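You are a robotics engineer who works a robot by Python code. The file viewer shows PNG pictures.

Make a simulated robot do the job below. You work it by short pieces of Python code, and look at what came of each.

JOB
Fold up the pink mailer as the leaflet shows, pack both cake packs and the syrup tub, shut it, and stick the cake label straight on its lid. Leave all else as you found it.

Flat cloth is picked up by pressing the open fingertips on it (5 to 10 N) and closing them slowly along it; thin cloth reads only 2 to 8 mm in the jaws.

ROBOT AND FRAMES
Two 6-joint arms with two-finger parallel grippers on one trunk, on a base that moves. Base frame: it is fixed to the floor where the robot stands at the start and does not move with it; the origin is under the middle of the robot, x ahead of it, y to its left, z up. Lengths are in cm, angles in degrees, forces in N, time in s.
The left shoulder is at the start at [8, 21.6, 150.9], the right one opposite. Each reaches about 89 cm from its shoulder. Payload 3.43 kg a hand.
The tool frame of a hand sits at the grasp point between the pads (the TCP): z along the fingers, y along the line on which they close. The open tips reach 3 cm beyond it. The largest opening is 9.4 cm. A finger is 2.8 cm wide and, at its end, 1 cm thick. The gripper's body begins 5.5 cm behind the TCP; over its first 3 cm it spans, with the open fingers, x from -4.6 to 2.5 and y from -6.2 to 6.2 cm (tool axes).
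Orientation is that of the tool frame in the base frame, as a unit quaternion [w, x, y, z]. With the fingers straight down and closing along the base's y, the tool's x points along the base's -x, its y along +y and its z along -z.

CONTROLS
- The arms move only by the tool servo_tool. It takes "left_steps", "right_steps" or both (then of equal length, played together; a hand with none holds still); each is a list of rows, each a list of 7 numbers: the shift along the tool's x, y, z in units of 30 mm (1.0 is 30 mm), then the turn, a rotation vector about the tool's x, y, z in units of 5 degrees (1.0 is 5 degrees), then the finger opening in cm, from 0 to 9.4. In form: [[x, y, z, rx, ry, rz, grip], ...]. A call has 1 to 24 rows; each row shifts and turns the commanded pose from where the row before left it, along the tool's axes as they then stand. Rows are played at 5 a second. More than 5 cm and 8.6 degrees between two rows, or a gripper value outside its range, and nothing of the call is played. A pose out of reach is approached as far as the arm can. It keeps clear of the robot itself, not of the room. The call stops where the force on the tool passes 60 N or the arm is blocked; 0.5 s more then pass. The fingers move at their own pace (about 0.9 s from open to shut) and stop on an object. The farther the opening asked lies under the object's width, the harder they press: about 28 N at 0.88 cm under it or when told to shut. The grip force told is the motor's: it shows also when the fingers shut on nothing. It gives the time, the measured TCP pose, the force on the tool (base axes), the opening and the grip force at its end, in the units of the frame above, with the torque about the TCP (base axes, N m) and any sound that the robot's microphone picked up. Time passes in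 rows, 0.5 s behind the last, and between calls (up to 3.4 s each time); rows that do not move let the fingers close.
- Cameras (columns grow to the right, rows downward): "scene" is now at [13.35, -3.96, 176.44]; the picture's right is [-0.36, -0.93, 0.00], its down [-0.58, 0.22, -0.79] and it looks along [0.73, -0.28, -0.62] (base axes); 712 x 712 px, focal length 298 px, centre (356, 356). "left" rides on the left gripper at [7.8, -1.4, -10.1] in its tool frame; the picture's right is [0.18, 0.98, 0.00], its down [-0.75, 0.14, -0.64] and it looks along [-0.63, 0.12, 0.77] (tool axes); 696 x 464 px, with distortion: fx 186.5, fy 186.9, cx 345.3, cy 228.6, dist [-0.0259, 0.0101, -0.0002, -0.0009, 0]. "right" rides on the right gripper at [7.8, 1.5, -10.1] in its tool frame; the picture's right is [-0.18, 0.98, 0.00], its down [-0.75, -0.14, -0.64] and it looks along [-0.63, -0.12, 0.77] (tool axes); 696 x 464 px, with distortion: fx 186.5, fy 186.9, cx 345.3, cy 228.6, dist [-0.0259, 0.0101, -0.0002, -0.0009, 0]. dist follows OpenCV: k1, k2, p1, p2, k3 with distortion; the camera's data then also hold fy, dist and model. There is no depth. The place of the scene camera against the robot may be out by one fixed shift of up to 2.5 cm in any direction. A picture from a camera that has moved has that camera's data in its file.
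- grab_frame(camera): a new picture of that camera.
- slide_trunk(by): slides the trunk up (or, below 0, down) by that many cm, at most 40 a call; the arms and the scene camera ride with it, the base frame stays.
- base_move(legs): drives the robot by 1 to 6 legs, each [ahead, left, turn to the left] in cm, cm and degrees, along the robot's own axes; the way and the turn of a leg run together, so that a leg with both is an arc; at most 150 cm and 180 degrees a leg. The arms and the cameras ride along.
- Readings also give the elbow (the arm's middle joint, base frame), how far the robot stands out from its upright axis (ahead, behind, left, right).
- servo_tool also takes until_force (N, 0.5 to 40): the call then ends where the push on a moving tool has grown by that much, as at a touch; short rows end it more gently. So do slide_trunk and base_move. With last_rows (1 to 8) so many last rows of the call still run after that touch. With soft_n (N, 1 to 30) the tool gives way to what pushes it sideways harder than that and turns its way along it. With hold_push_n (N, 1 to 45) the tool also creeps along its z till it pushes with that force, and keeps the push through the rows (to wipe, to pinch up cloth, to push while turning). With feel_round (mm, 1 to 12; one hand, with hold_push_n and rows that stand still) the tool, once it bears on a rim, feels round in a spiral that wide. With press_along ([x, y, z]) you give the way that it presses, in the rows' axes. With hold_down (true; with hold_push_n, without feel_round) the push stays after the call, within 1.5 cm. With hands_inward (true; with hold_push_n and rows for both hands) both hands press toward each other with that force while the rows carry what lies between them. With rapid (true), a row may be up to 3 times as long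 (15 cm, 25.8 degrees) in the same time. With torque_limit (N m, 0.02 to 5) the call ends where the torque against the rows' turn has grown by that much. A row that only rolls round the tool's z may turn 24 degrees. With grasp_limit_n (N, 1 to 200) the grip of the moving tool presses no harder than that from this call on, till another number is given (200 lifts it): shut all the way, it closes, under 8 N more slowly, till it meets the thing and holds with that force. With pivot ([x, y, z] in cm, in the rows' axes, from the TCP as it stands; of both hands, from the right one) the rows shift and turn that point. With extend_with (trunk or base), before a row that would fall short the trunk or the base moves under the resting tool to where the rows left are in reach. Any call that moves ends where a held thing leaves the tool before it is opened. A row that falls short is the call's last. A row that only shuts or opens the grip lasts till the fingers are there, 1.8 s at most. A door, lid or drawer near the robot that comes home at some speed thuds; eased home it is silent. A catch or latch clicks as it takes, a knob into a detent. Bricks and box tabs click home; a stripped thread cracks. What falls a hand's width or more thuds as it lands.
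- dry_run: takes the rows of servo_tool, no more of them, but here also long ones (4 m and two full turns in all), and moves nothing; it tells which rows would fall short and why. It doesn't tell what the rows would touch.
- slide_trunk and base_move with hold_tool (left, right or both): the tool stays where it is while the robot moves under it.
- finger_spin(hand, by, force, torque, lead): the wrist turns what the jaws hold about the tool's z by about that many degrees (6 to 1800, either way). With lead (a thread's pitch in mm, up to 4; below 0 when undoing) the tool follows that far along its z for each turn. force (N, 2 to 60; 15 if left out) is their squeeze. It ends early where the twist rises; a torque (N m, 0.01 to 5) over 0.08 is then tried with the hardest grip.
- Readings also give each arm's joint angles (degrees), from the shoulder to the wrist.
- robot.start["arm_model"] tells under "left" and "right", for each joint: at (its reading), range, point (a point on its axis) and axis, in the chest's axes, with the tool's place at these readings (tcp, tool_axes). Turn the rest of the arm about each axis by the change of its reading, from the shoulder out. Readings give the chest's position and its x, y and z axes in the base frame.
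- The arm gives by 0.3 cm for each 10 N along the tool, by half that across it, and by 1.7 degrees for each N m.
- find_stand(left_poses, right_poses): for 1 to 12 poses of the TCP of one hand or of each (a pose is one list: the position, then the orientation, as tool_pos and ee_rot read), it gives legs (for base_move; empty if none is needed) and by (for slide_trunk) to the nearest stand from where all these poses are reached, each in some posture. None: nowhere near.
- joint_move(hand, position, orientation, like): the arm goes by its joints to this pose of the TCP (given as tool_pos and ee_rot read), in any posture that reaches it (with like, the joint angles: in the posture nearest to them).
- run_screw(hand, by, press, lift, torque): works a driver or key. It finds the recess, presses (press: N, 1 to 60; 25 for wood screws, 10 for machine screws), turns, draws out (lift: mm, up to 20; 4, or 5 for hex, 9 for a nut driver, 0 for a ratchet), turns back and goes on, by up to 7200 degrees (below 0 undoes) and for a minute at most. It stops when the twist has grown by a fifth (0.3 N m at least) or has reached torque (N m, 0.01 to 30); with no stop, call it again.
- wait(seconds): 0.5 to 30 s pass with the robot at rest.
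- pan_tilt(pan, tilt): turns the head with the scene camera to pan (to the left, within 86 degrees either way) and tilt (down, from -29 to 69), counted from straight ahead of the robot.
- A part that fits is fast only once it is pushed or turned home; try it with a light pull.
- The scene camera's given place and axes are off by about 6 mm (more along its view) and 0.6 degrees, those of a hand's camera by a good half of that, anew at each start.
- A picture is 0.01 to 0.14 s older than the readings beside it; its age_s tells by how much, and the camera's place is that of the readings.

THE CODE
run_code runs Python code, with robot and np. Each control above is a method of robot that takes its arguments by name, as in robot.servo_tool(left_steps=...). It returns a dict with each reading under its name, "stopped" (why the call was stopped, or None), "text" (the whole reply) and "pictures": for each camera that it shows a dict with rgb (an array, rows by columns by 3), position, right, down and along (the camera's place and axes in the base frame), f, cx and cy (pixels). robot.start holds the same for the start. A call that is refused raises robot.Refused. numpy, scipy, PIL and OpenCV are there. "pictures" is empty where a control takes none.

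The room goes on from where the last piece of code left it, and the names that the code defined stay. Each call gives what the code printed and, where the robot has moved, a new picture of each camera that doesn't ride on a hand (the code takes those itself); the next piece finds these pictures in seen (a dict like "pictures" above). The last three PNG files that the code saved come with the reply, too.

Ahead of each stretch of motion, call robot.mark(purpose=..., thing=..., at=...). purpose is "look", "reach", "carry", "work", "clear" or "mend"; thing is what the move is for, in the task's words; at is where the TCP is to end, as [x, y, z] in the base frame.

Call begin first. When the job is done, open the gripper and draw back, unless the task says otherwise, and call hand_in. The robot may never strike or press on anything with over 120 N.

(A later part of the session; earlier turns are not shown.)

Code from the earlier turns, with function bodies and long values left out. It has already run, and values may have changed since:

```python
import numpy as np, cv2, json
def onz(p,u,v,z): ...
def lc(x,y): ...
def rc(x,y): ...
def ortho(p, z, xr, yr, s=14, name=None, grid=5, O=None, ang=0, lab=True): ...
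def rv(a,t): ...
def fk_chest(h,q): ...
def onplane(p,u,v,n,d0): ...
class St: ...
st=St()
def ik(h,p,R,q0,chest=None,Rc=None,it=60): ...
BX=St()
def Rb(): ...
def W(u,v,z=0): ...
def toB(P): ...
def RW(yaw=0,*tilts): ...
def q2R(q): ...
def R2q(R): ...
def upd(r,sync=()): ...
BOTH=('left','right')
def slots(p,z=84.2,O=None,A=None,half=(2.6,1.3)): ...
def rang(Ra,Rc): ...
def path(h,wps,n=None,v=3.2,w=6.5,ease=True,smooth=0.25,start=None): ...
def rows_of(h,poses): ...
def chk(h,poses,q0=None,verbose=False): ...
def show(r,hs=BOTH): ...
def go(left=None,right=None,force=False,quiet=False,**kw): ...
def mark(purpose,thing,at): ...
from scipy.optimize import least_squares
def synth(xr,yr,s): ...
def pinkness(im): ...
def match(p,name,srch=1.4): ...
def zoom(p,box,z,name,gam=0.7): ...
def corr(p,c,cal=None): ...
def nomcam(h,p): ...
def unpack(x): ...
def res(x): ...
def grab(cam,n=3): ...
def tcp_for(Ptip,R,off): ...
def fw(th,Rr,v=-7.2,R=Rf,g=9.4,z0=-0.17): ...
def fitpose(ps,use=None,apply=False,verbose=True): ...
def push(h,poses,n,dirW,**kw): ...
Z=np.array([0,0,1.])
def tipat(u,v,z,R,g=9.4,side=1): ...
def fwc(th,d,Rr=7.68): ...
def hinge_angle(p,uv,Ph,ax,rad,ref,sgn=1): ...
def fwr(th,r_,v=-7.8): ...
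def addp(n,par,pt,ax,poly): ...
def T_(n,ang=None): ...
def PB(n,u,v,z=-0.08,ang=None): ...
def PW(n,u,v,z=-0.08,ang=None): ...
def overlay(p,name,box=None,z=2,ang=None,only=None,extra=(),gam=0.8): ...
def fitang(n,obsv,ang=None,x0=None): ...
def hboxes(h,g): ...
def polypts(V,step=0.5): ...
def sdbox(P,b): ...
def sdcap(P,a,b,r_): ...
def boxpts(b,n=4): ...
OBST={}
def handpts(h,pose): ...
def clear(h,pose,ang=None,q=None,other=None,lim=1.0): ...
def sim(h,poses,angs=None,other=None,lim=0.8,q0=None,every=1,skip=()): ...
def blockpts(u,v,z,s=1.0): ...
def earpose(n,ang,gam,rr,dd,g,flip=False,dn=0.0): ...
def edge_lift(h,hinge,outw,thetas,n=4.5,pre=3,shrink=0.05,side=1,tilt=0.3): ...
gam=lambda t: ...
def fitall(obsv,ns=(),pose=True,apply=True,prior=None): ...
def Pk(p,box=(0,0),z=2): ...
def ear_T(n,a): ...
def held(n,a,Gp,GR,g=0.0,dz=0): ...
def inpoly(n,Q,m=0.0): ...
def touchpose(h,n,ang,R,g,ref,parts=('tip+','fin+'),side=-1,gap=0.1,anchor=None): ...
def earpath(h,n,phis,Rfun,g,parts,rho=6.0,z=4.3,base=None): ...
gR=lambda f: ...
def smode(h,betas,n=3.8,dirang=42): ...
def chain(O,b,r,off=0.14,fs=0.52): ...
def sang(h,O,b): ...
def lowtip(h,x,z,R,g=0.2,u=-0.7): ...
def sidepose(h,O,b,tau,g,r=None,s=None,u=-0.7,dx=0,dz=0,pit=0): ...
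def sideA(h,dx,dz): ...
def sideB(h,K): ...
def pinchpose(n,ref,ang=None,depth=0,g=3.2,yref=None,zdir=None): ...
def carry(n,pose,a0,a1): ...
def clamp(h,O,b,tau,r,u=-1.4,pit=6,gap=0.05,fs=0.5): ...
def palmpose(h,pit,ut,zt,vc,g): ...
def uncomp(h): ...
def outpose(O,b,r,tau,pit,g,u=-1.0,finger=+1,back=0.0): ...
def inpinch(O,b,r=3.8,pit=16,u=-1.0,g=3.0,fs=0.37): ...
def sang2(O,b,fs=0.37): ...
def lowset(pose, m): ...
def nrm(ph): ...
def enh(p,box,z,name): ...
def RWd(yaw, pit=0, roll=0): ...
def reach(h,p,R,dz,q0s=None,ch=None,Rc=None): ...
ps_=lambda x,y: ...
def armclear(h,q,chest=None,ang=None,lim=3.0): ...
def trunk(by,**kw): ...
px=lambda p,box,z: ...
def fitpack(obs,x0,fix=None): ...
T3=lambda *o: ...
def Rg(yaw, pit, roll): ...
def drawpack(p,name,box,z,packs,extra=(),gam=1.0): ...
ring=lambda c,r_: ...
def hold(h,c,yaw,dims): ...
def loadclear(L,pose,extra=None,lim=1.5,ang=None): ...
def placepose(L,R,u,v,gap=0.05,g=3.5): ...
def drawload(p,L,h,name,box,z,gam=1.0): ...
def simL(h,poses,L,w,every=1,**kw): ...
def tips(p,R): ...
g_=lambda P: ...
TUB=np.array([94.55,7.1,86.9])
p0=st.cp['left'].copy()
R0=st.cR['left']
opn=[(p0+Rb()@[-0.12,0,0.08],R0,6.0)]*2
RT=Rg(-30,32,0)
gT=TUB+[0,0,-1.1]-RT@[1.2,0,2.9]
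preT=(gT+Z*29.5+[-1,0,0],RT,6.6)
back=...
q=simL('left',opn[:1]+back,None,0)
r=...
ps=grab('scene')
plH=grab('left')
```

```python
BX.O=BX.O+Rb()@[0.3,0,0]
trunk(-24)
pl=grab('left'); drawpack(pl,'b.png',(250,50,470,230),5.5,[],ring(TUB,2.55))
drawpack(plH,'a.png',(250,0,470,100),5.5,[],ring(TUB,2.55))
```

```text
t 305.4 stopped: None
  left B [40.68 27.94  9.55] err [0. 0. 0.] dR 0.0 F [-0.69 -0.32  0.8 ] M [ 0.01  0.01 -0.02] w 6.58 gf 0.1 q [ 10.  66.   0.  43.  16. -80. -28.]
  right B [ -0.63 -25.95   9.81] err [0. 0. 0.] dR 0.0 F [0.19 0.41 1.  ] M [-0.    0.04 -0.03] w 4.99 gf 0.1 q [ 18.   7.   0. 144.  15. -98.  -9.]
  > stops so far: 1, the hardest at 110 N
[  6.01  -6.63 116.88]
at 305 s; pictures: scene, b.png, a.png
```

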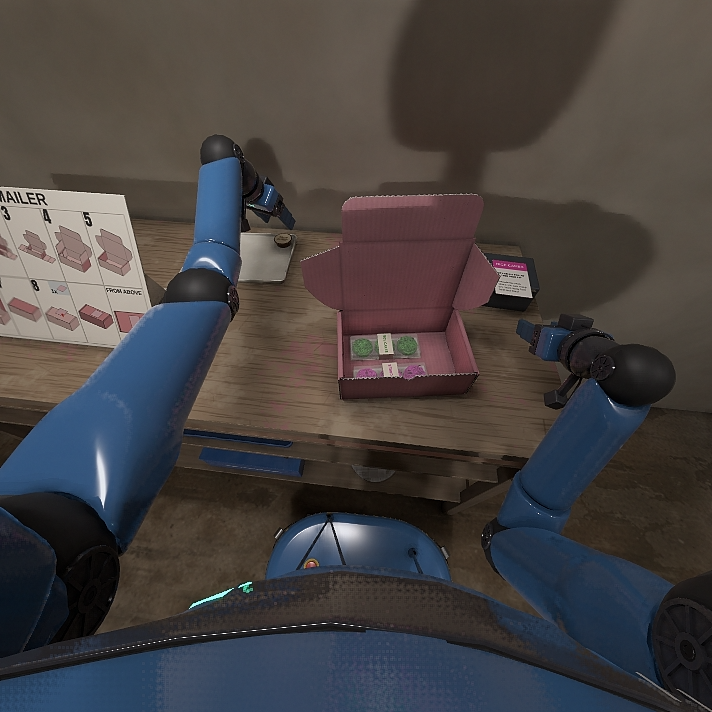

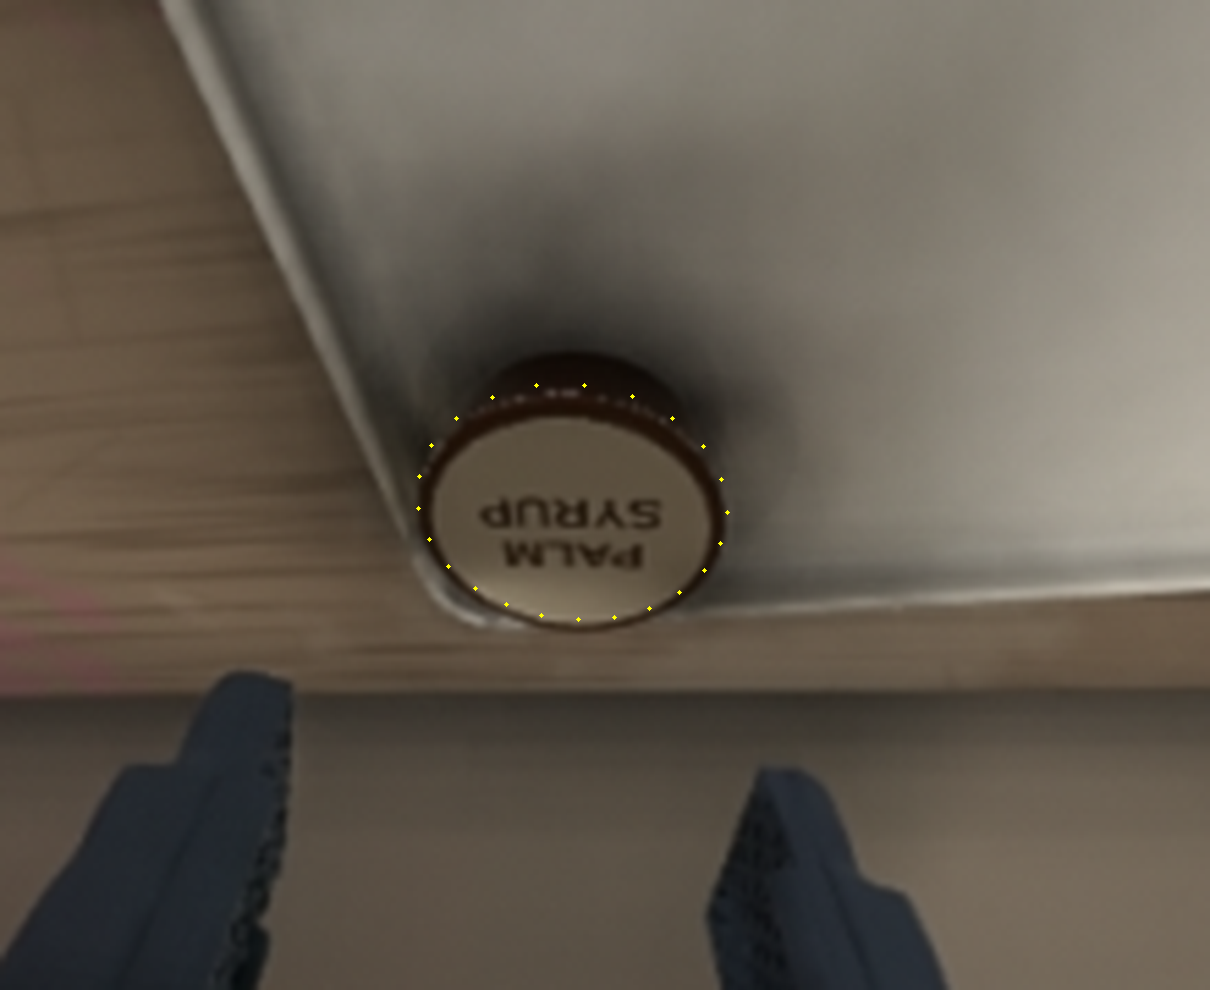

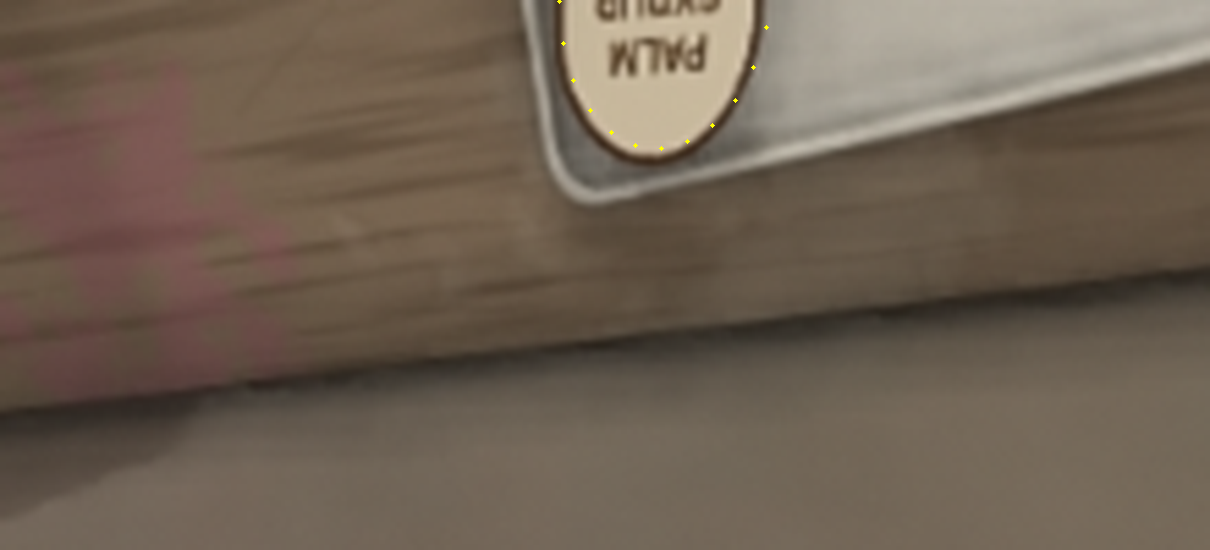

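```python
f=px(pl,(250,50),5.5); fH=px(plH,(250,0),5.5)
print('far pt',T3(f(580,632),fH(650,165)),'corner',T3(f(450,608),fH(562,188)),'PALM',T3(f(573,555),fH(658,57)))
for z in (86.9,87.1):
    Q=np.array([onz(pl,*f(x,y)[1],z) for x,y in ((418,510),(570,391),(727,520),(580,632),(470,410),(680,425))])
    s=least_squares(lambda c:np.hypot(Q[:,0]-c[0],Q[:,1]-c[1])-c[2],[94.5,7,2.5]); print(z,s.x,s.fun)
print('base near',onz(pl,*f(572,352)[1],85.5))
for x,y in ((178,10),(300,280),(395,495),(440,595),(700,615),(900,600),(1200,582)): print('rim',onz(pl,*f(x,y)[1],86.1))
for x,y in ((205,0),(330,280)): print('rimfoot',onz(pl,*f(x,y)[1],85.5))
print('wall foot',onz(pl,*f(600,690)[1],85.0),onz(pl,*f(100,694)[1],85.0))
ortho(pl,86.1,(86,102),(0,16),60,'a.png',grid=1)
```

```text
far pt (array([97.28,  6.19, 86.91]), [0.15, 0.15]) corner (array([97.41,  3.35, 85.71]), [0.0, 0.0]) PALM (array([95.39,  6.79, 86.85]), [0.06, 0.06])
86.9 [94.74  7.04  2.65] [-0.07 -0.   -0.07  0.06  0.05  0.04]
87.1 [94.54  7.12  2.61] [-0.07 -0.   -0.07  0.06  0.05  0.04]
base near [92.71  7.62 85.5 ]
rim [86.96  4.95 86.1 ]
rim [90.11  4.52 86.1 ]
rim [94.01  3.94 86.1 ]
rim [96.58  3.58 86.1 ]
rim [98.37  8.4  86.1 ]
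rim [98.81 12.08 86.1 ]
rim [99.52 17.05 86.1 ]
rimfoot [87.2   4.99 85.5 ]
rimfoot [90.6   4.59 85.5 ]
wall foot [101.78   5.18  85.  ] [98.99 -7.79 85.  ]
at 305 s; pictures: a.png
```

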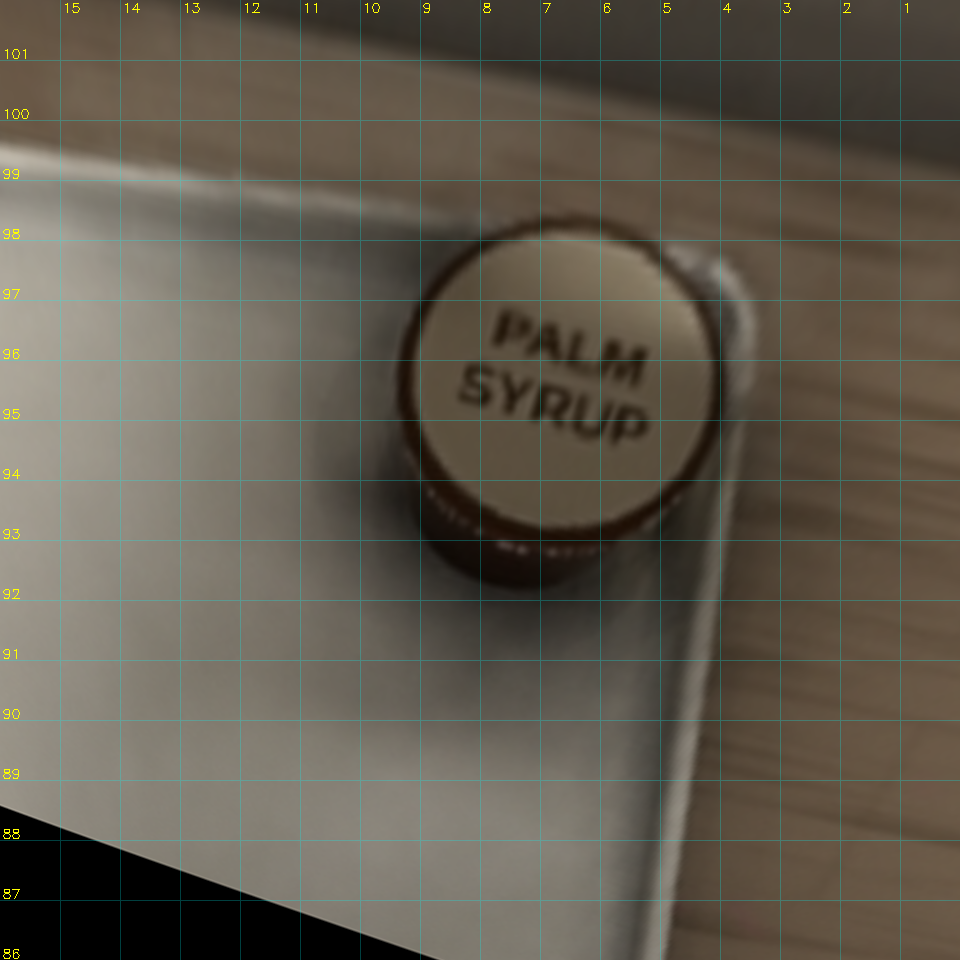

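```python
TUB=np.array([94.75,7.03,86.9])
for yaw,pit in ((-20,28),(-15,27),(-12,27)):
    RT=Rg(yaw,pit,0); ef=rv([0,0,1],yaw)@[1,0,0]
    gT=TUB-ef*0.45+[0,0,-1.0]-RT@[1.35,0,3.0]
    q,e,er,pts=ik('left',gT,RT,st.q['left']); print(yaw,pit,gT,q.round(),e,er)
RT=Rg(-17,28,0); ef=rv([0,0,1],-17)@[1,0,0]; gT=TUB-ef*0.45+[0,0,-1.05]-RT@[1.35,0,3.0]
pg=path('left',[(gT+Z*2.2,RT,6.7),(gT,RT,6.7)],v=1.6)
q=simL('left',pg,None,0)
```

```text
-20 28 [94.12  7.26 89.18] [  8.  71.   0.  22.   9. -67. -19.] 0.0002519833581747616 0.0005584433268339494
-15 27 [94.16  7.19 89.19] [  7.  73.   0.  20.   6. -66. -13.] 0.00024305967587077954 0.0005548963709771376
-12 27 [94.15  7.16 89.19] [  7.  72.   0.  22.   4. -67.  -9.] 0.0005008233878653513 0.001079615075947018
0 [40.8 27.9  9.2] [ 10  66  41  15 -79 -27] dq1  {} L  {}
1 [41.1 27.8  8.2] [  9  67  38  12 -77 -23] dq4  {} L  {}
2 [41.5 27.7  6.8] [  8  69  33   9 -74 -18] dq5  {} L  {}
3 [41.7 27.7  5.4] [  7  70  28   7 -71 -15] dq5  {'tip+/tray': 0.65, 'tip-/tray': 0.56} L  {}
4 [41.7 27.7  4.3] [  7  70  26   7 -69 -15] dq2  {'tip+/tray': -0.08, 'tip-/tray': -0.04} L  {}
5 [41.7 27.7  3.9] [  7  70  25   7 -68 -15] dq0  {'tip+/tray': -0.12, 'tip-/tray': -0.21, 'tip+/table': 0.83, 'tip-/table': 0.83} L  {}
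at 305 s; pictures: none, as the robot has not moved
```

```python
mark('reach','syrup tub',gT)
r=go(left=pg,until_force=2.5)
pl=grab('left'); drawpack(pl,'b.png',(250,110,470,290),5.5,[],ring(TUB,2.6))
print(st.p['left'],st.p['left']+st.R['left']@[1.35,0,3])
```

```text
t 308.4 stopped: stopped in row 6 (left hand): the force on the tool changed by as much as was asked; the commanded pose now lies on the row's line, as far along as the tool got
  left B [41.45 27.63  4.35] err [0. 0. 0.] dR 0.0 F [ 0.7  -0.08  1.2 ] M [-0.01 -0.    0.  ] w 6.69 gf 0.1 q [  8.  68.   0.  30.   8. -71. -15.]
  right B [ -0.68 -25.91   9.67] err [-0.04  0.05 -0.14] dR 0.0 F [-0.69 -0.32 -0.2 ] M [ 0.02  0.   -0.01] w 4.99 gf 0.1 q [ 18.   7.   0. 144.  15. -98.  -9.]
  > left joints allow a turn about the tool's z of: [150.0, -180.0]
  > stops so far: 1, the hardest at 110 N
  > stopped in row 6 (left hand): the force on the tool changed by as much as was asked; the commanded pose now lies on the row's line, as far along as the tool got
[93.89  7.18 89.55] [94.11  7.1  86.27]
at 308 s; pictures: scene, b.png
```

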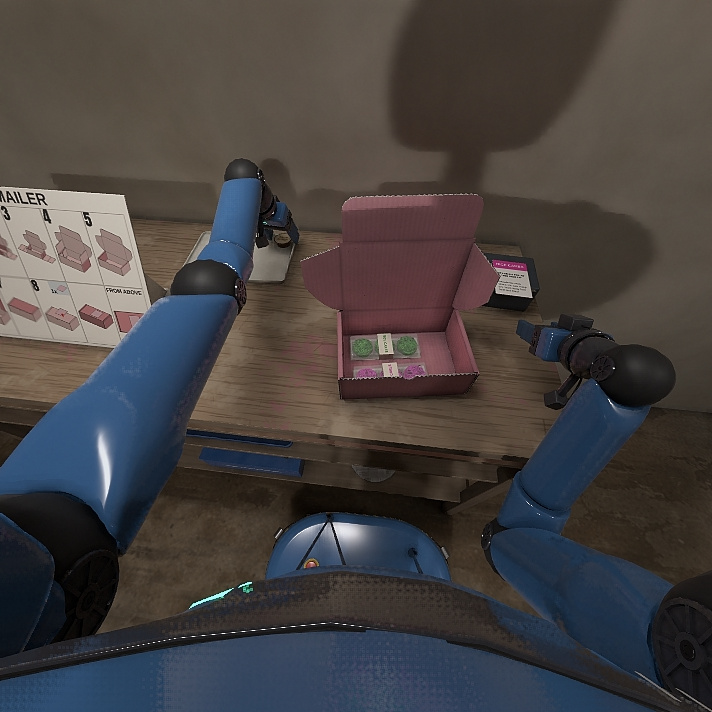

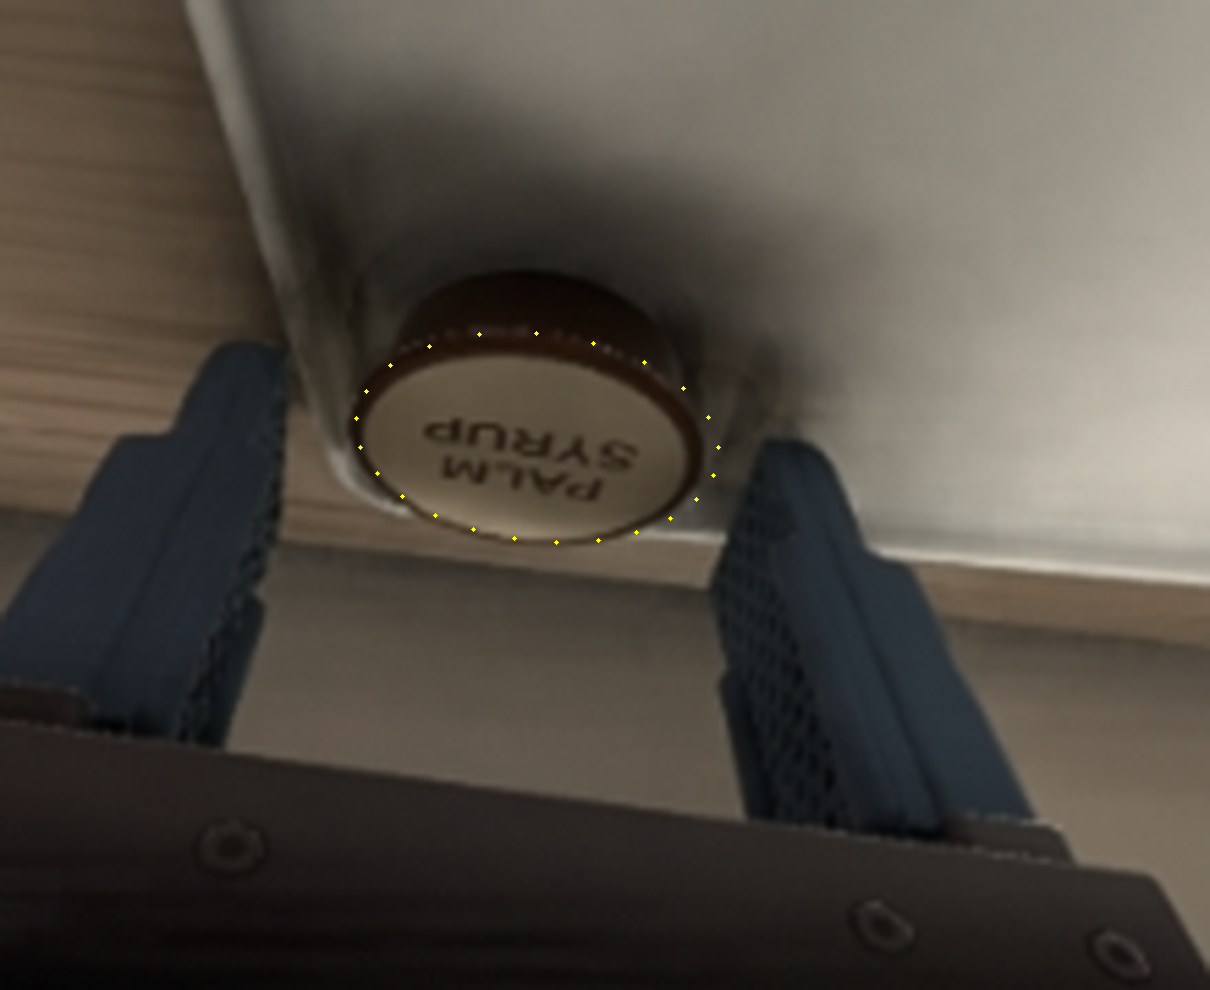

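```python
p0=st.cp['left'].copy(); R0=st.cR['left']
p1=p0+ef*0.45+Z*0.04
r=go(left=[(p1,R0,6.2),(p1,R0,3.5),(p1,R0,3.5),(p1,R0,3.5)],grasp_limit_n=12)
pl=grab('left'); drawpack(pl,'b.png',(250,110,470,290),5.5,[],ring(TUB,2.6))
print(st.p['left'],st.p['left']+st.R['left']@[1.35,0,3])
```

```text
t 310.1 stopped: None
  left B [42.06 27.54  4.41] err [0.18 0.03 0.02] dR 0.7 F [-0.81  0.37  2.1 ] M [-0.04  0.04 -0.03] w 5.02 gf 9.9 q [  7.  72.   0.  23.   7. -68. -15.]
  right B [ -0.67 -25.89   9.67] err [-0.03  0.06 -0.14] dR 0.0 F [-0.42  0.59 -0.9 ] M [-0.05  0.04 -0.02] w 4.99 gf 0.1 q [ 18.   7.   0. 144.  15. -98.  -9.]
  > left joints allow a turn about the tool's z of: [150.0, -190.0]
  > stops so far: 1, the hardest at 110 N
[94.5   7.07 89.61] [94.71  7.02 86.33]
at 310 s; pictures: scene, b.png
```

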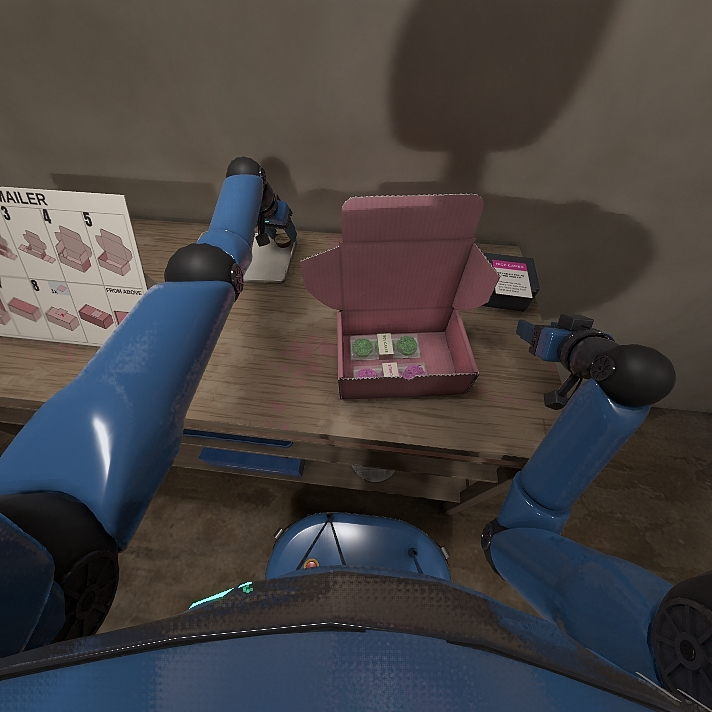

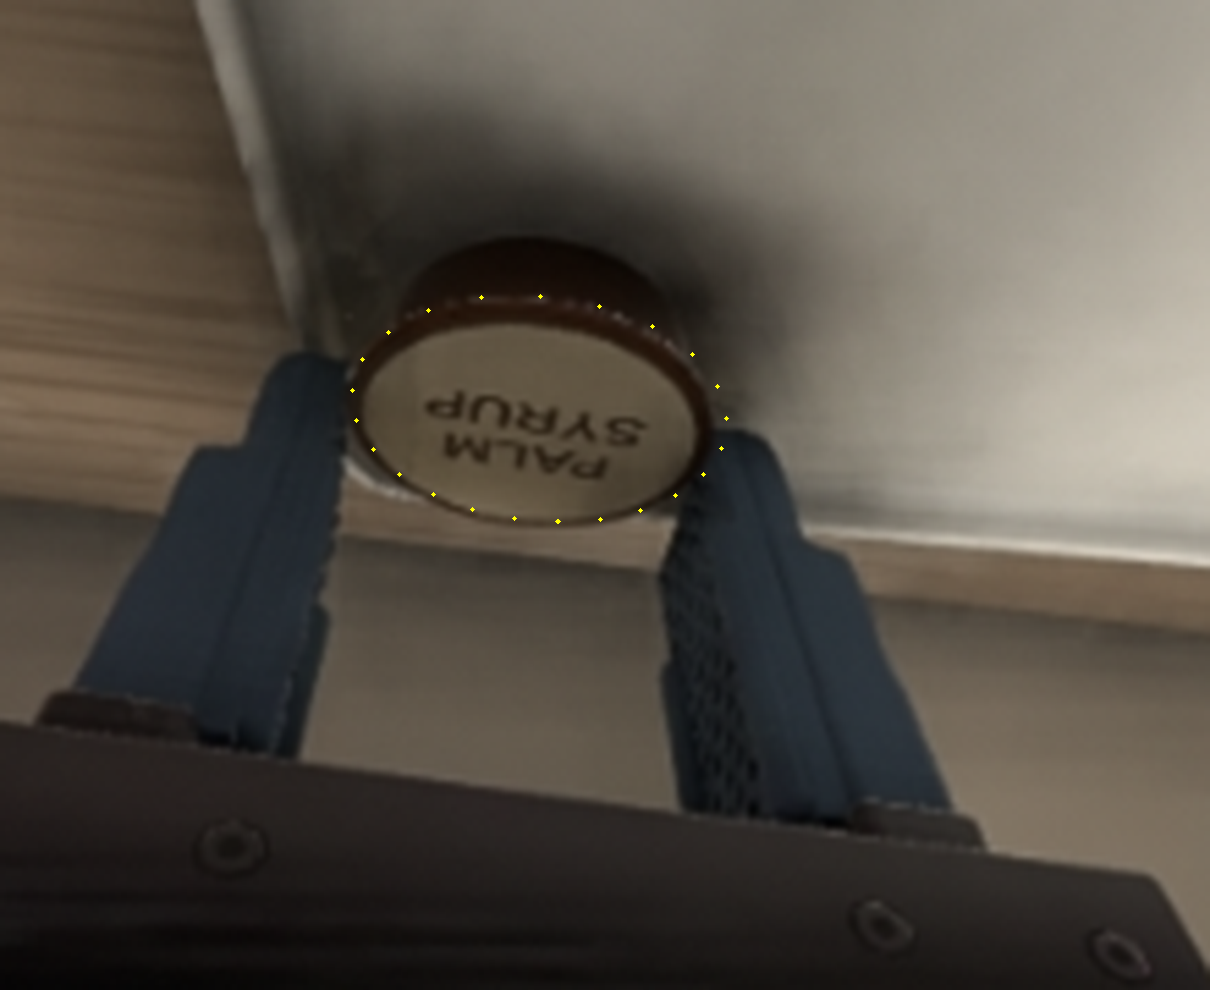

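```python
upd(st.r,BOTH)
LT=hold('left',[94.72,6.98,86.2],-17,(5.1,5.1,1.4)); print(LT)
p0=st.cp['left'].copy()
mark('carry','syrup tub',W(0,-7.7,4))
r=go(left=path('left',[(p0+[-0.3,0.1,1.3],None,None),(p0+[-2,0.6,3],None,None)],n=4))
pl=grab('left'); zoom(pl,(250,110,470,290),5.5,'b.png',0.9)
```

```text
{'c': array([ 1.39, -0.03,  3.12]), 'R': array([[-0.88,  0.  , -0.47],
       [ 0.  ,  1.  ,  0.  ],
       [ 0.47,  0.  , -0.88]]), 'b': array([[-2.55,  2.55],
       [-2.55,  2.55],
       [-0.7 ,  0.7 ]])}
t 311.5 stopped: None
  left B [39.95 28.08  7.47] err [-0.1  -0.    0.06] dR 0.1 F [-0.38 -0.61 -0.2 ] M [ 0.   -0.01  0.05] w 5.02 gf 9.6 q [  8.  64.   0.  44.   7. -81. -14.]
  right B [ -0.66 -25.9    9.67] err [ 0.01 -0.01  0.  ] dR 0.0 F [-0.82  0.57 -0.3 ] M [-0.    0.02  0.03] w 4.99 gf 0.0 q [ 18.   7.   0. 144.  15. -98.  -9.]
  > left joints allow a turn about the tool's z of: [150.0, -180.0]
  > stops so far: 1, the hardest at 110 N
at 312 s; pictures: scene, b.png
```

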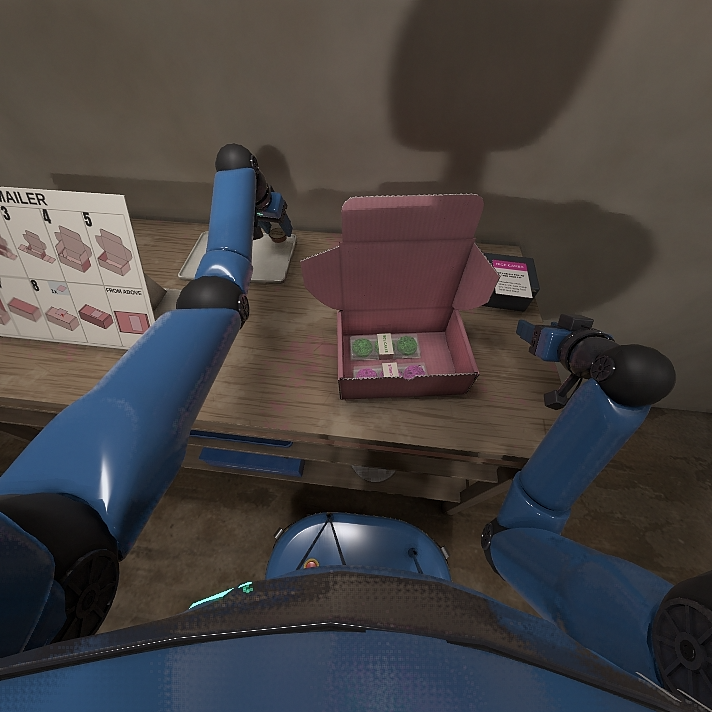

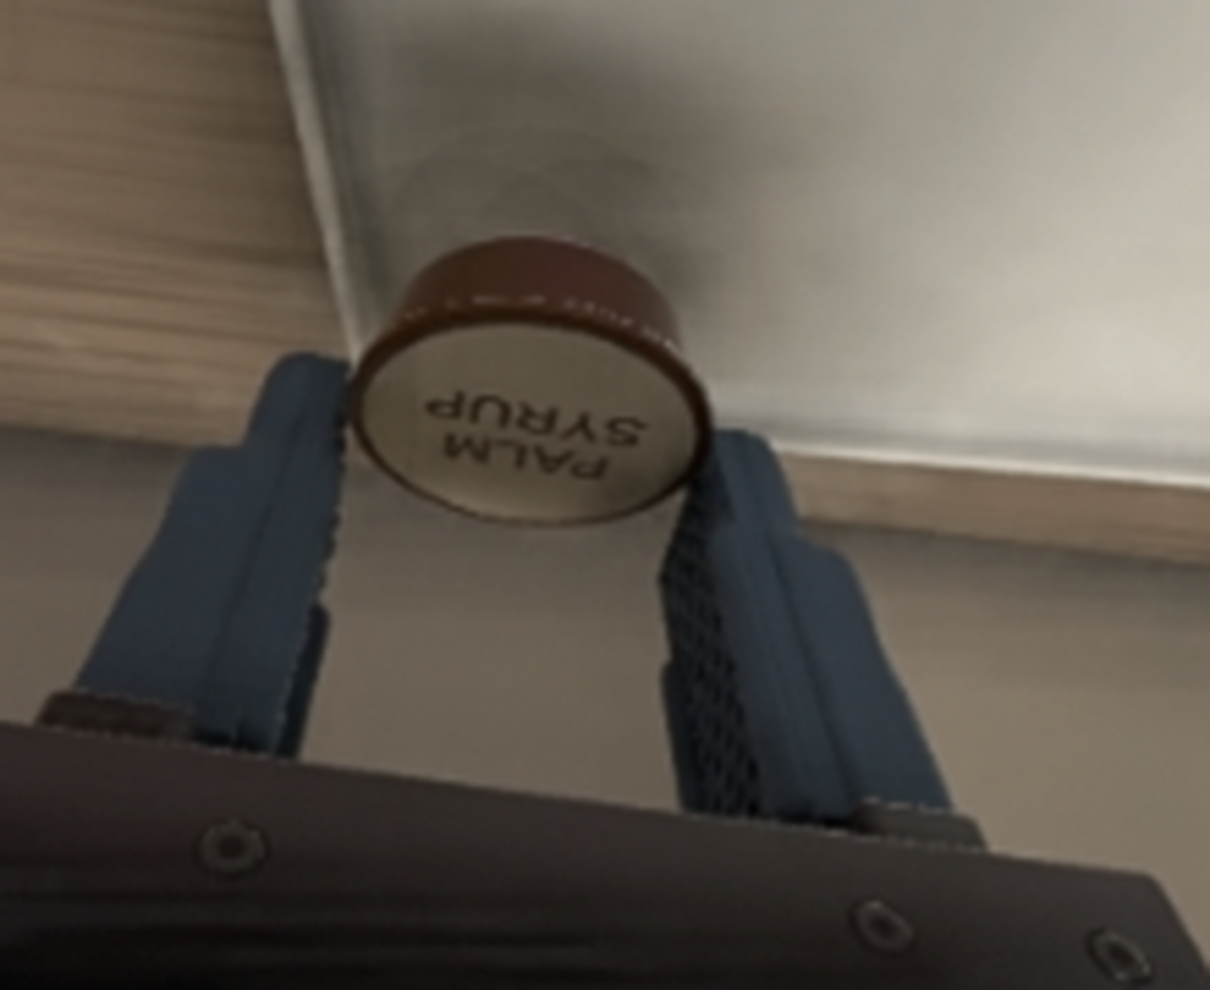

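```python
trunk(24)
pl=grab('left'); zoom(pl,(250,110,470,290),3,'b.png',0.9)
ps=grab('scene',6); overlay(ps,'a.png',(330,360,460,450),10,only=['base','F','B','SL','SR'])
```

```text
t 315.0 stopped: None
  left B [39.96 28.09 31.3 ] err [0. 0. 0.] dR 0.0 F [-0.32  0.59 -0.4 ] M [-0.01 -0.    0.  ] w 5.02 gf 10.2 q [  8.  64.   0.  44.   7. -81. -14.]
  right B [ -0.71 -25.99  33.63] err [0. 0. 0.] dR 0.0 F [ 0.29  0.21 -0.9 ] M [0.02 0.01 0.  ] w 4.99 gf 0.1 q [ 19.   7.   0. 144.  15. -98.  -9.]
  > stops so far: 1, the hardest at 110 N
[  6.03  -6.52 140.72]
at 315 s; pictures: scene, b.png, a.png
```

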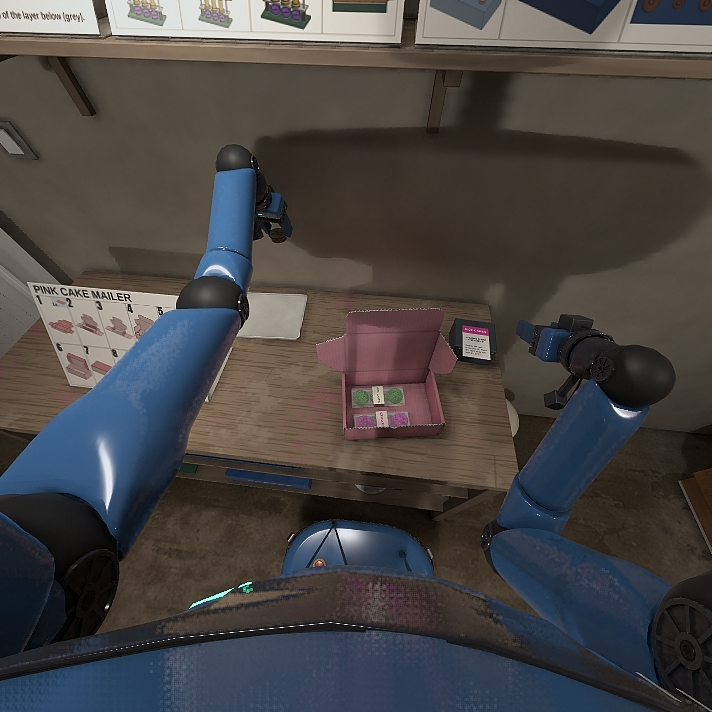

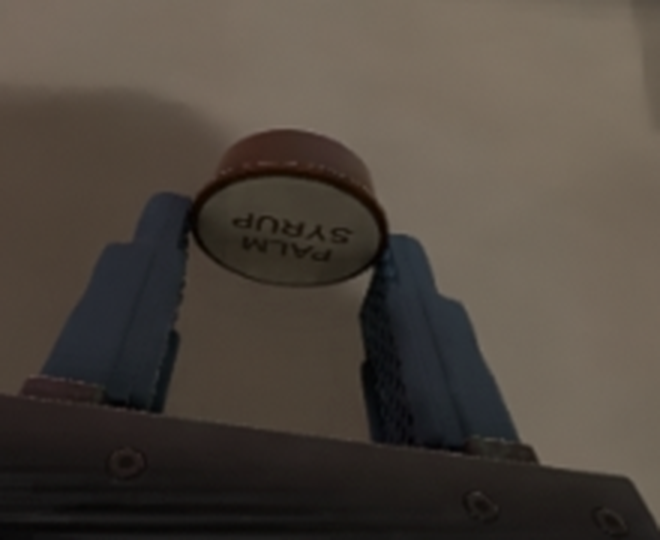

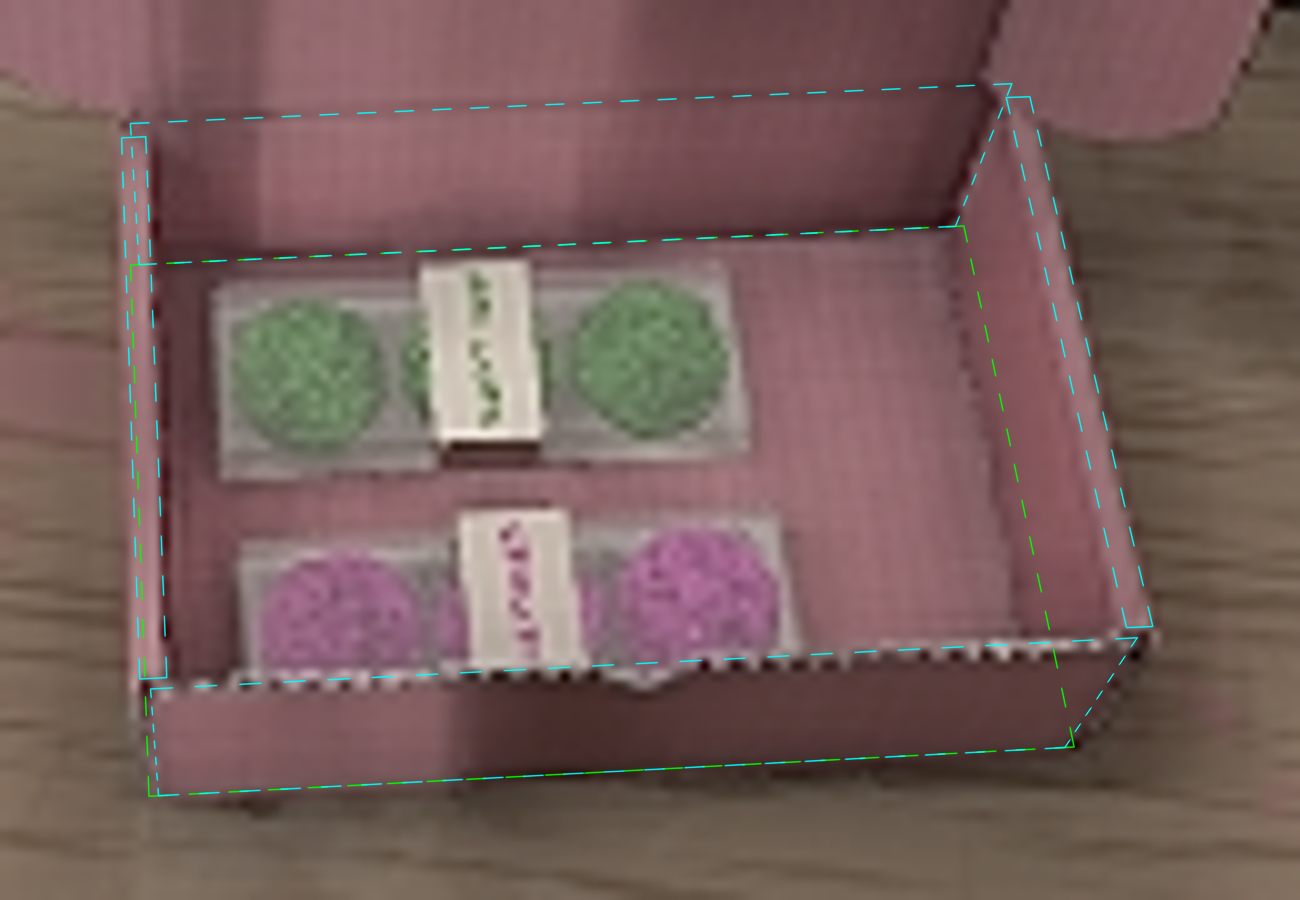

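```python
f=px(ps,(330,360),10)
for nm,(x,y),z in (('pink band far',(515,511),87.0),('green band near',(490,441),87.0),('green band far',(475,262),87.0),('green NR',(750,452),85.25),('green NL',(222,480),85.25),('green FR',(725,265),86.9),('pink FR',(780,513),86.9),('pink FL',(238,543),86.9),('right foot',(985,470),85.2)):
    p_,uv=f(x,y); print(nm,toB(onz(p_,*uv,z)))
def boxcloud(c,d,s=0.5):
    g=np.stack(np.meshgrid(*[np.linspace(-x/2,x/2,int(x/s)+2) for x in d]),-1).reshape(-1,3); return (g+c)@Rb().T+BX.O
OBST['pink']=boxcloud([-3.75,2.2,0.9],(5.25,14.85,1.8)); OBST['green']=boxcloud([3.75,2.6,0.9],(5.25,14.85,1.8))
Rpl=Rg(-90+BX.A,27,2); LT['R']=Rg(-17,28,0).T@rv([0,0,1],-17)
pp=placepose(LT,Rpl,0.6,-7.85)
over=(pp[0]+Z*9.6+Rb()@[-0.3,1.5,0],Rg(-90+BX.A,25,4),3.5); mid=(pp[0]+Z*2.6,Rpl,3.5)
cpath=path('left',[(W(24,27.5,24),Rg(-36,27,4),3.5),(W(9,26,17.5),Rg(-62,26,11),3.5),(W(-0.5,19,14.6),Rg(-85,25,12),3.5),(W(-0.5,5,14),Rg(-91,25,6),3.5),over],v=3.9,smooth=0.4)
q=simL('left',cpath,LT,5.02)
dpath=path('left',[mid,pp],start=over,n=6)
q=simL('left',dpath,LT,5.02,q0=q)
```

```text
pink band far [-1.2   2.07  1.8 ]
green band near [0.88 2.55 1.8 ]
green band far [6.42 2.43 1.8 ]
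green NR [ 0.96 -4.89  0.05]
green NL [0.9  9.91 0.05]
green FR [ 6.   -4.68  1.7 ]
pink FR [-1.6 -5.1  1.7]
pink FL [-1.68  9.59  1.7 ]
right foot [  0.09 -11.38   0.  ]
0 [39.1 28.1 30.9] [  8  62  48   7 -83 -15] dq4  {} L {} {}
1 [36.5 28.  29.7] [  8  55  59   8 -88 -18] dq11  {} L {} {}
2 [33.  27.8 28.1] [  8  48  71   9 -93 -21] dq11  {} L {} {}
3 [29.5 27.7 26.5] [  8  42  81  10 -96 -25] dq9  {} L {} {}
4 [26.  27.5 25. ] [  8  36  89  11 -99 -28] dq8  {} L {} {}
5 [22.5 27.2 23.4] [   9   30   96   13 -101  -33] dq7  {} L {} {}
6 [19.  27.  21.9] [   9   24  103   14 -102  -39] dq6  {} L {} {}
7 [15.6 26.6 20.4] [   9   18  109   16 -103  -45] dq5  {} L {} {}
8 [12.3 25.8 19. ] [   9   13  114   17 -103  -50] dq5  {} L {} {}
9 [ 9.1 24.8 17.8] [   8    8  118   18 -103  -55] dq5  {} L {} {}
10 [ 6.1 23.4 16.7] [   7    4  121   19 -103  -60] dq4  {} L {} {}
11 [ 3.7 21.5 15.9] [   4    1  123   20 -103  -64] dq3  {} L {} {}
12 [ 1.9 19.  15.2] [   0   -1  124   21 -103  -67] dq3  {} L {} {}
13 [ 0.6 16.1 14.8] [  -4   -1  123   21 -103  -66] dq4  {} L {} {}
14 [-0.2 12.8 14.4] [ -10    0  122   20 -102  -62] dq5  {} L {} {}
15 [-0.4  9.2 14.2] [ -15    2  118   19 -102  -58] dq5  {} L {} {}
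16 [-0.4  5.3 14.1] [ -20    6  114   19 -102  -55] dq4  {} L {} {}
17 [-0.2  1.5 14. ] [ -24    9  110   18 -100  -52] dq4  {} L {} {}
18 [-0.  -2.3 13.9] [-29  13 104  17 -98 -49] dq5  {} L {} {}
19 [ 0.2 -5.2 13.9] [-31  16 100  17 -96 -47] dq4  {} L {} {}
20 [ 0.2 -6.2 13.9] [-32  17  99  16 -96 -46] dq1  {} L {} {}
0 [ 0.2 -6.3 13.3] [-32  17  98  17 -95 -46] dq1  {} L {} {}
1 [ 0.3 -6.7 11.5] [-32  17  95  17 -92 -47] dq3  {} L {} {}
2 [ 0.4 -7.2  9.1] [-32  17  90  18 -87 -48] dq4  {} L {'eBR': 1.97, 'IR': 1.84} {}
3 [ 0.5 -7.6  6.7] [-32  17  86  19 -83 -49] dq4  {} L {'eFR': 1.76, 'eBR': 1.52, 'OR': 1.98, 'IR': 1.33, 'pink': 0.78, 'green': 0.97} {}
4 [ 0.5 -7.7  4.9] [-32  16  83  19 -80 -50] dq3  {} L {'base': 0.76, 'eFR': 1.7, 'eBR': 1.46, 'OR': 1.88, 'IR': 1.23, 'pink': 0.07, 'green': 0.46} {}
5 [ 0.5 -7.7  4.3] [-32  16  82  19 -79 -51] dq1  {'tip-/base': 0.91} L {'base': 0.15, 'eFR': 1.7, 'eBR': 1.46, 'OR': 1.87, 'IR': 1.22, 'pink': 0.07, 'green': 0.47} {}
at 315 s; pictures: none, as the robot has not moved
```

```python
pp=placepose(LT,Rpl,0.0,-7.85); mid=(pp[0]+Z*2.6,Rpl,3.5)
mark('carry','syrup tub',pp[0])
r=go(left=cpath+path('left',[mid],start=over,n=3)[:3]) if False else None
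cp2=path('left',[(W(24,27.5,24),Rg(-36,27,4),3.5),(W(9,26,17.5),Rg(-62,26,11),3.5),(W(-0.5,19,14.6),Rg(-85,25,12),3.5),(W(-0.5,5,14),Rg(-91,25,6),3.5),(W(-0.3,-5.5,13),over[1],3.5),mid],v=3.9,smooth=0.3)
print(len(cp2)); q=simL('left',cp2[13:],LT,5.02,q0=np.array([-4,-1,0,123,21,-103,-66.]))
```

```text
22
0 [-0.5 15.5 14.5] [  -6   -2  124   21 -103  -65] dq1  {} L {} {}
1 [-0.5 11.6 14.3] [ -12    0  121   20 -102  -61] dq6  {} L {} {}
2 [-0.5  7.6 14.1] [ -17    4  117   19 -102  -57] dq5  {} L {} {}
3 [-0.5  3.7 13.8] [ -22    7  112   19 -101  -54] dq4  {} L {} {}
4 [-0.4 -0.2 13.5] [-27  10 107  18 -98 -50] dq5  {} L {} {}
5 [-0.3 -3.8 12.7] [-30  14 101  17 -95 -48] dq5  {} L {} {}
6 [-0.2 -6.2 10.4] [-32  15  95  17 -90 -47] dq6  {} L {} {}
7 [-0.1 -7.3  7.8] [-33  16  89  18 -85 -48] dq5  {} L {'eBR': 1.81, 'IR': 1.64, 'pink': 1.86} {}
8 [-0.1 -7.7  6.9] [-33  16  87  19 -83 -48] dq2  {} L {'eFR': 1.68, 'eBR': 1.46, 'OR': 1.92, 'IR': 1.27, 'pink': 0.94, 'green': 1.16} {}
at 315 s; pictures: none, as the robot has not moved
```

```python
r=go(left=cp2)
pl=grab('left'); overlay(pl,'b.png',(150,0,550,330),3.4,only=['base','F','B','SR','IR'],gam=0.7)
f=px(pl,(150,0),3.4)
```

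```text
t 319.9 stopped: None
  left B [ 0.11 -7.83  7.33] err [ 0.19 -0.16  0.43] dR 0.4 F [-0.22  0.49  0.1 ] M [0.01 0.   0.03] w 5.02 gf 10.6 q [-33.  16.   0.  88.  19. -84. -49.]
  right B [ -0.64 -26.01  33.74] err [ 0.07 -0.03  0.11] dR 0.2 F [-0.29 -0.41 -0.2 ] M [0.03 0.   0.01] w 4.99 gf 0.0 q [ 19.   7.   0. 144.  15. -98.  -9.]
  > left joints allow a turn about the tool's z of: [120.0, -220.0]
  > stops so far: 1, the hardest at 110 N
at 320 s; pictures: scene, b.png
```

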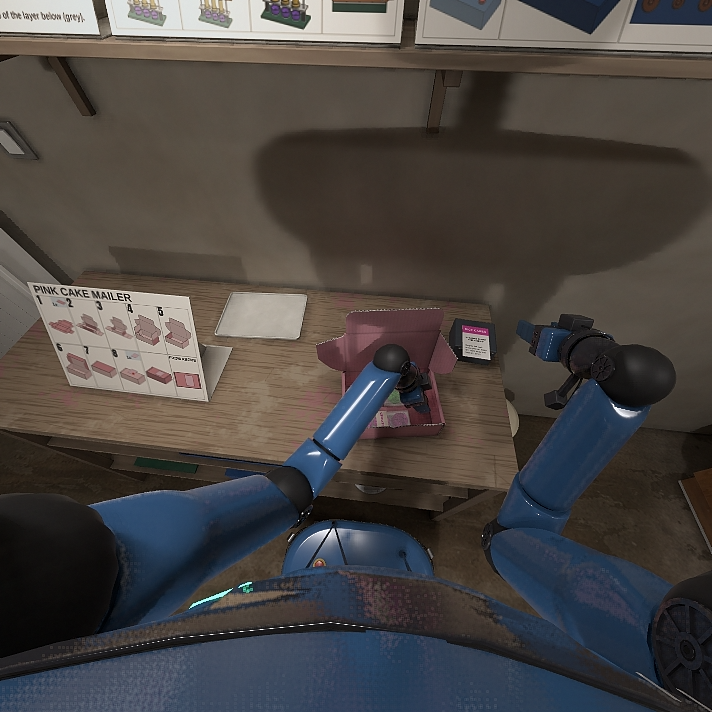

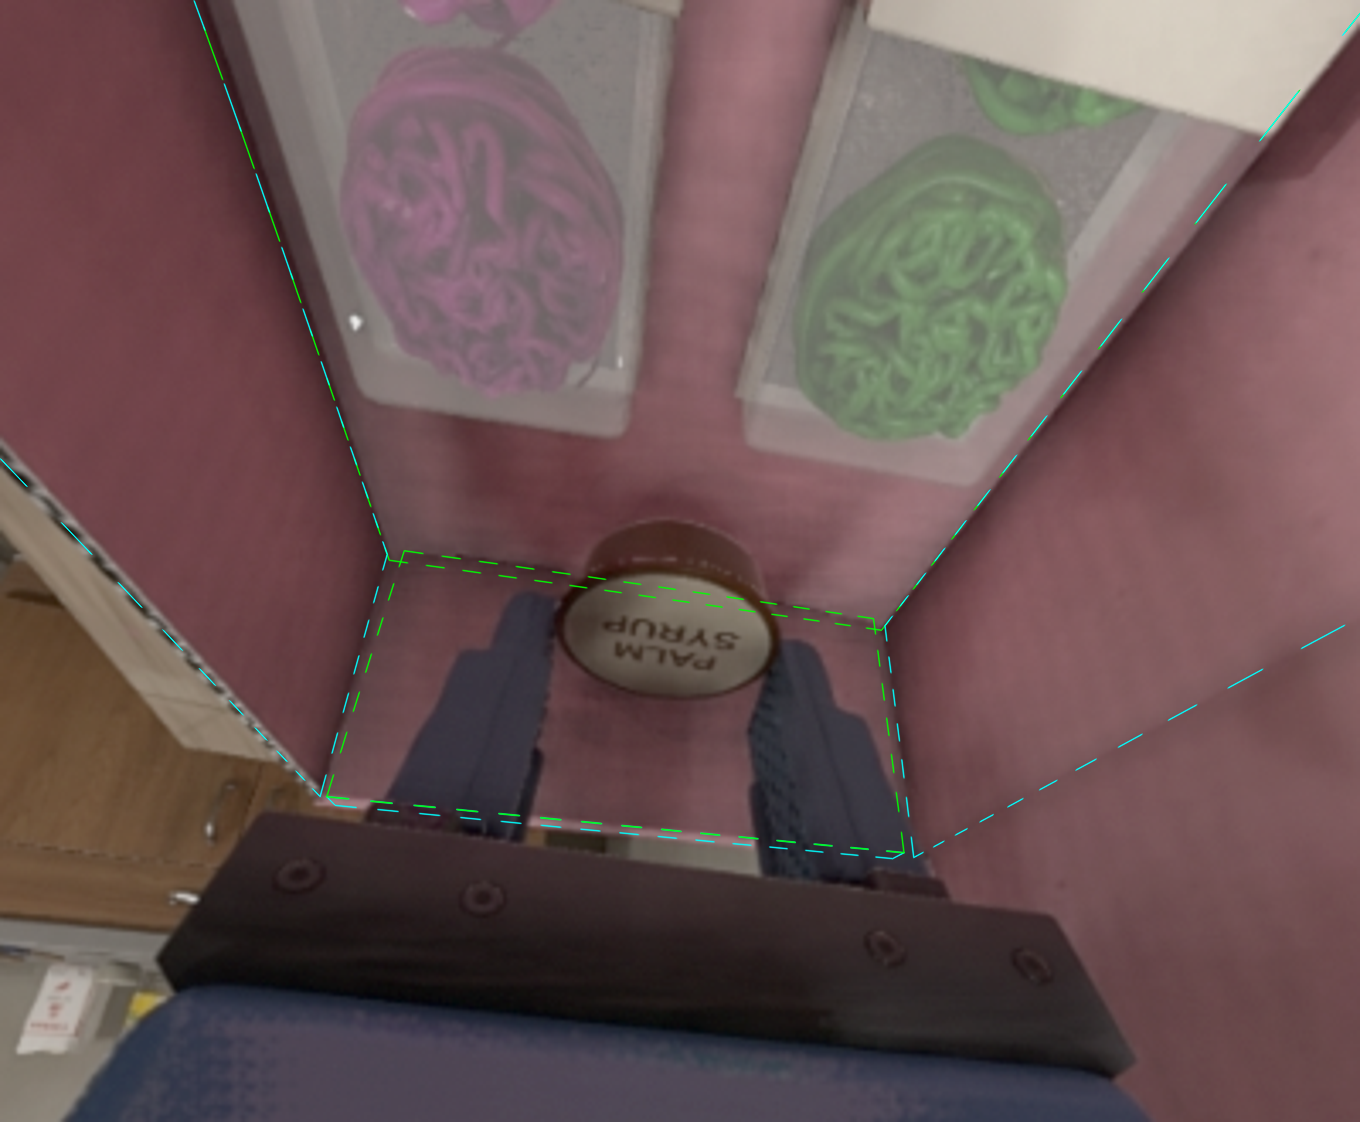

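```python
for nm,(x,y),z in (('pink FR top',(622,436),87.0),('pink NR top',(366,398),87.0),('pink FR base',(635,392),85.25),('green NR base',(738,398),85.25),('green NR top',(748,443),87.0),('green FR top',(972,485),87.0),('pink near',(240,20),87.0)):
    p_,uv=f(x,y); print(nm,toB(onz(p_,*uv,z)))
upd(st.r,BOTH)
pp=placepose(LT,Rpl,-0.1,-7.75,gap=-0.35); print(toB(pp[0]))
r=go(left=path('left',[pp],n=4,ease=False),until_force=2)
pl=grab('left'); overlay(pl,'b.png',(150,0,550,330),3.0,only=['base','F','B','SR','IR'],gam=0.7)
```

```text
pink FR top [-1.3  -5.22  1.8 ]
pink NR top [-6.27 -5.33  1.8 ]
pink FR base [-1.13 -5.49  0.05]
green NR base [ 1.09 -5.19  0.05]
green NR top [ 1.21 -4.88  1.8 ]
green FR top [ 6.12 -4.9   1.8 ]
pink near [-6.43 -0.43  1.8 ]
[-0.19 -7.57  3.9 ]
t 322.0 stopped: stopped in row 4 (left hand): the force on the tool changed by as much as was asked; the commanded pose now lies on the row's line, as far along as the tool got
  left B [-0.35 -7.64  4.37] err [0. 0. 0.] dR 0.0 F [-0.03  0.8  -0.2 ] M [-0.    0.04  0.  ] w 5.02 gf 10.6 q [-33.  15.   0.  83.  19. -80. -50.]
  right B [ -0.63 -26.    33.74] err [0.01 0.01 0.  ] dR 0.0 F [0.28 0.51 0.4 ] M [ 0.02 -0.04  0.01] w 4.99 gf 0.0 q [ 19.   7.   0. 144.  15. -98.  -9.]
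  > left joints allow a turn about the tool's z of: [120.0, -220.0]
  > stops so far: 1, the hardest at 110 N
  > stopped in row 4 (left hand): the force on the tool changed by as much as was asked; the commanded pose now lies on the row's line, as far along as the tool got
at 322 s; pictures: scene, b.png
```

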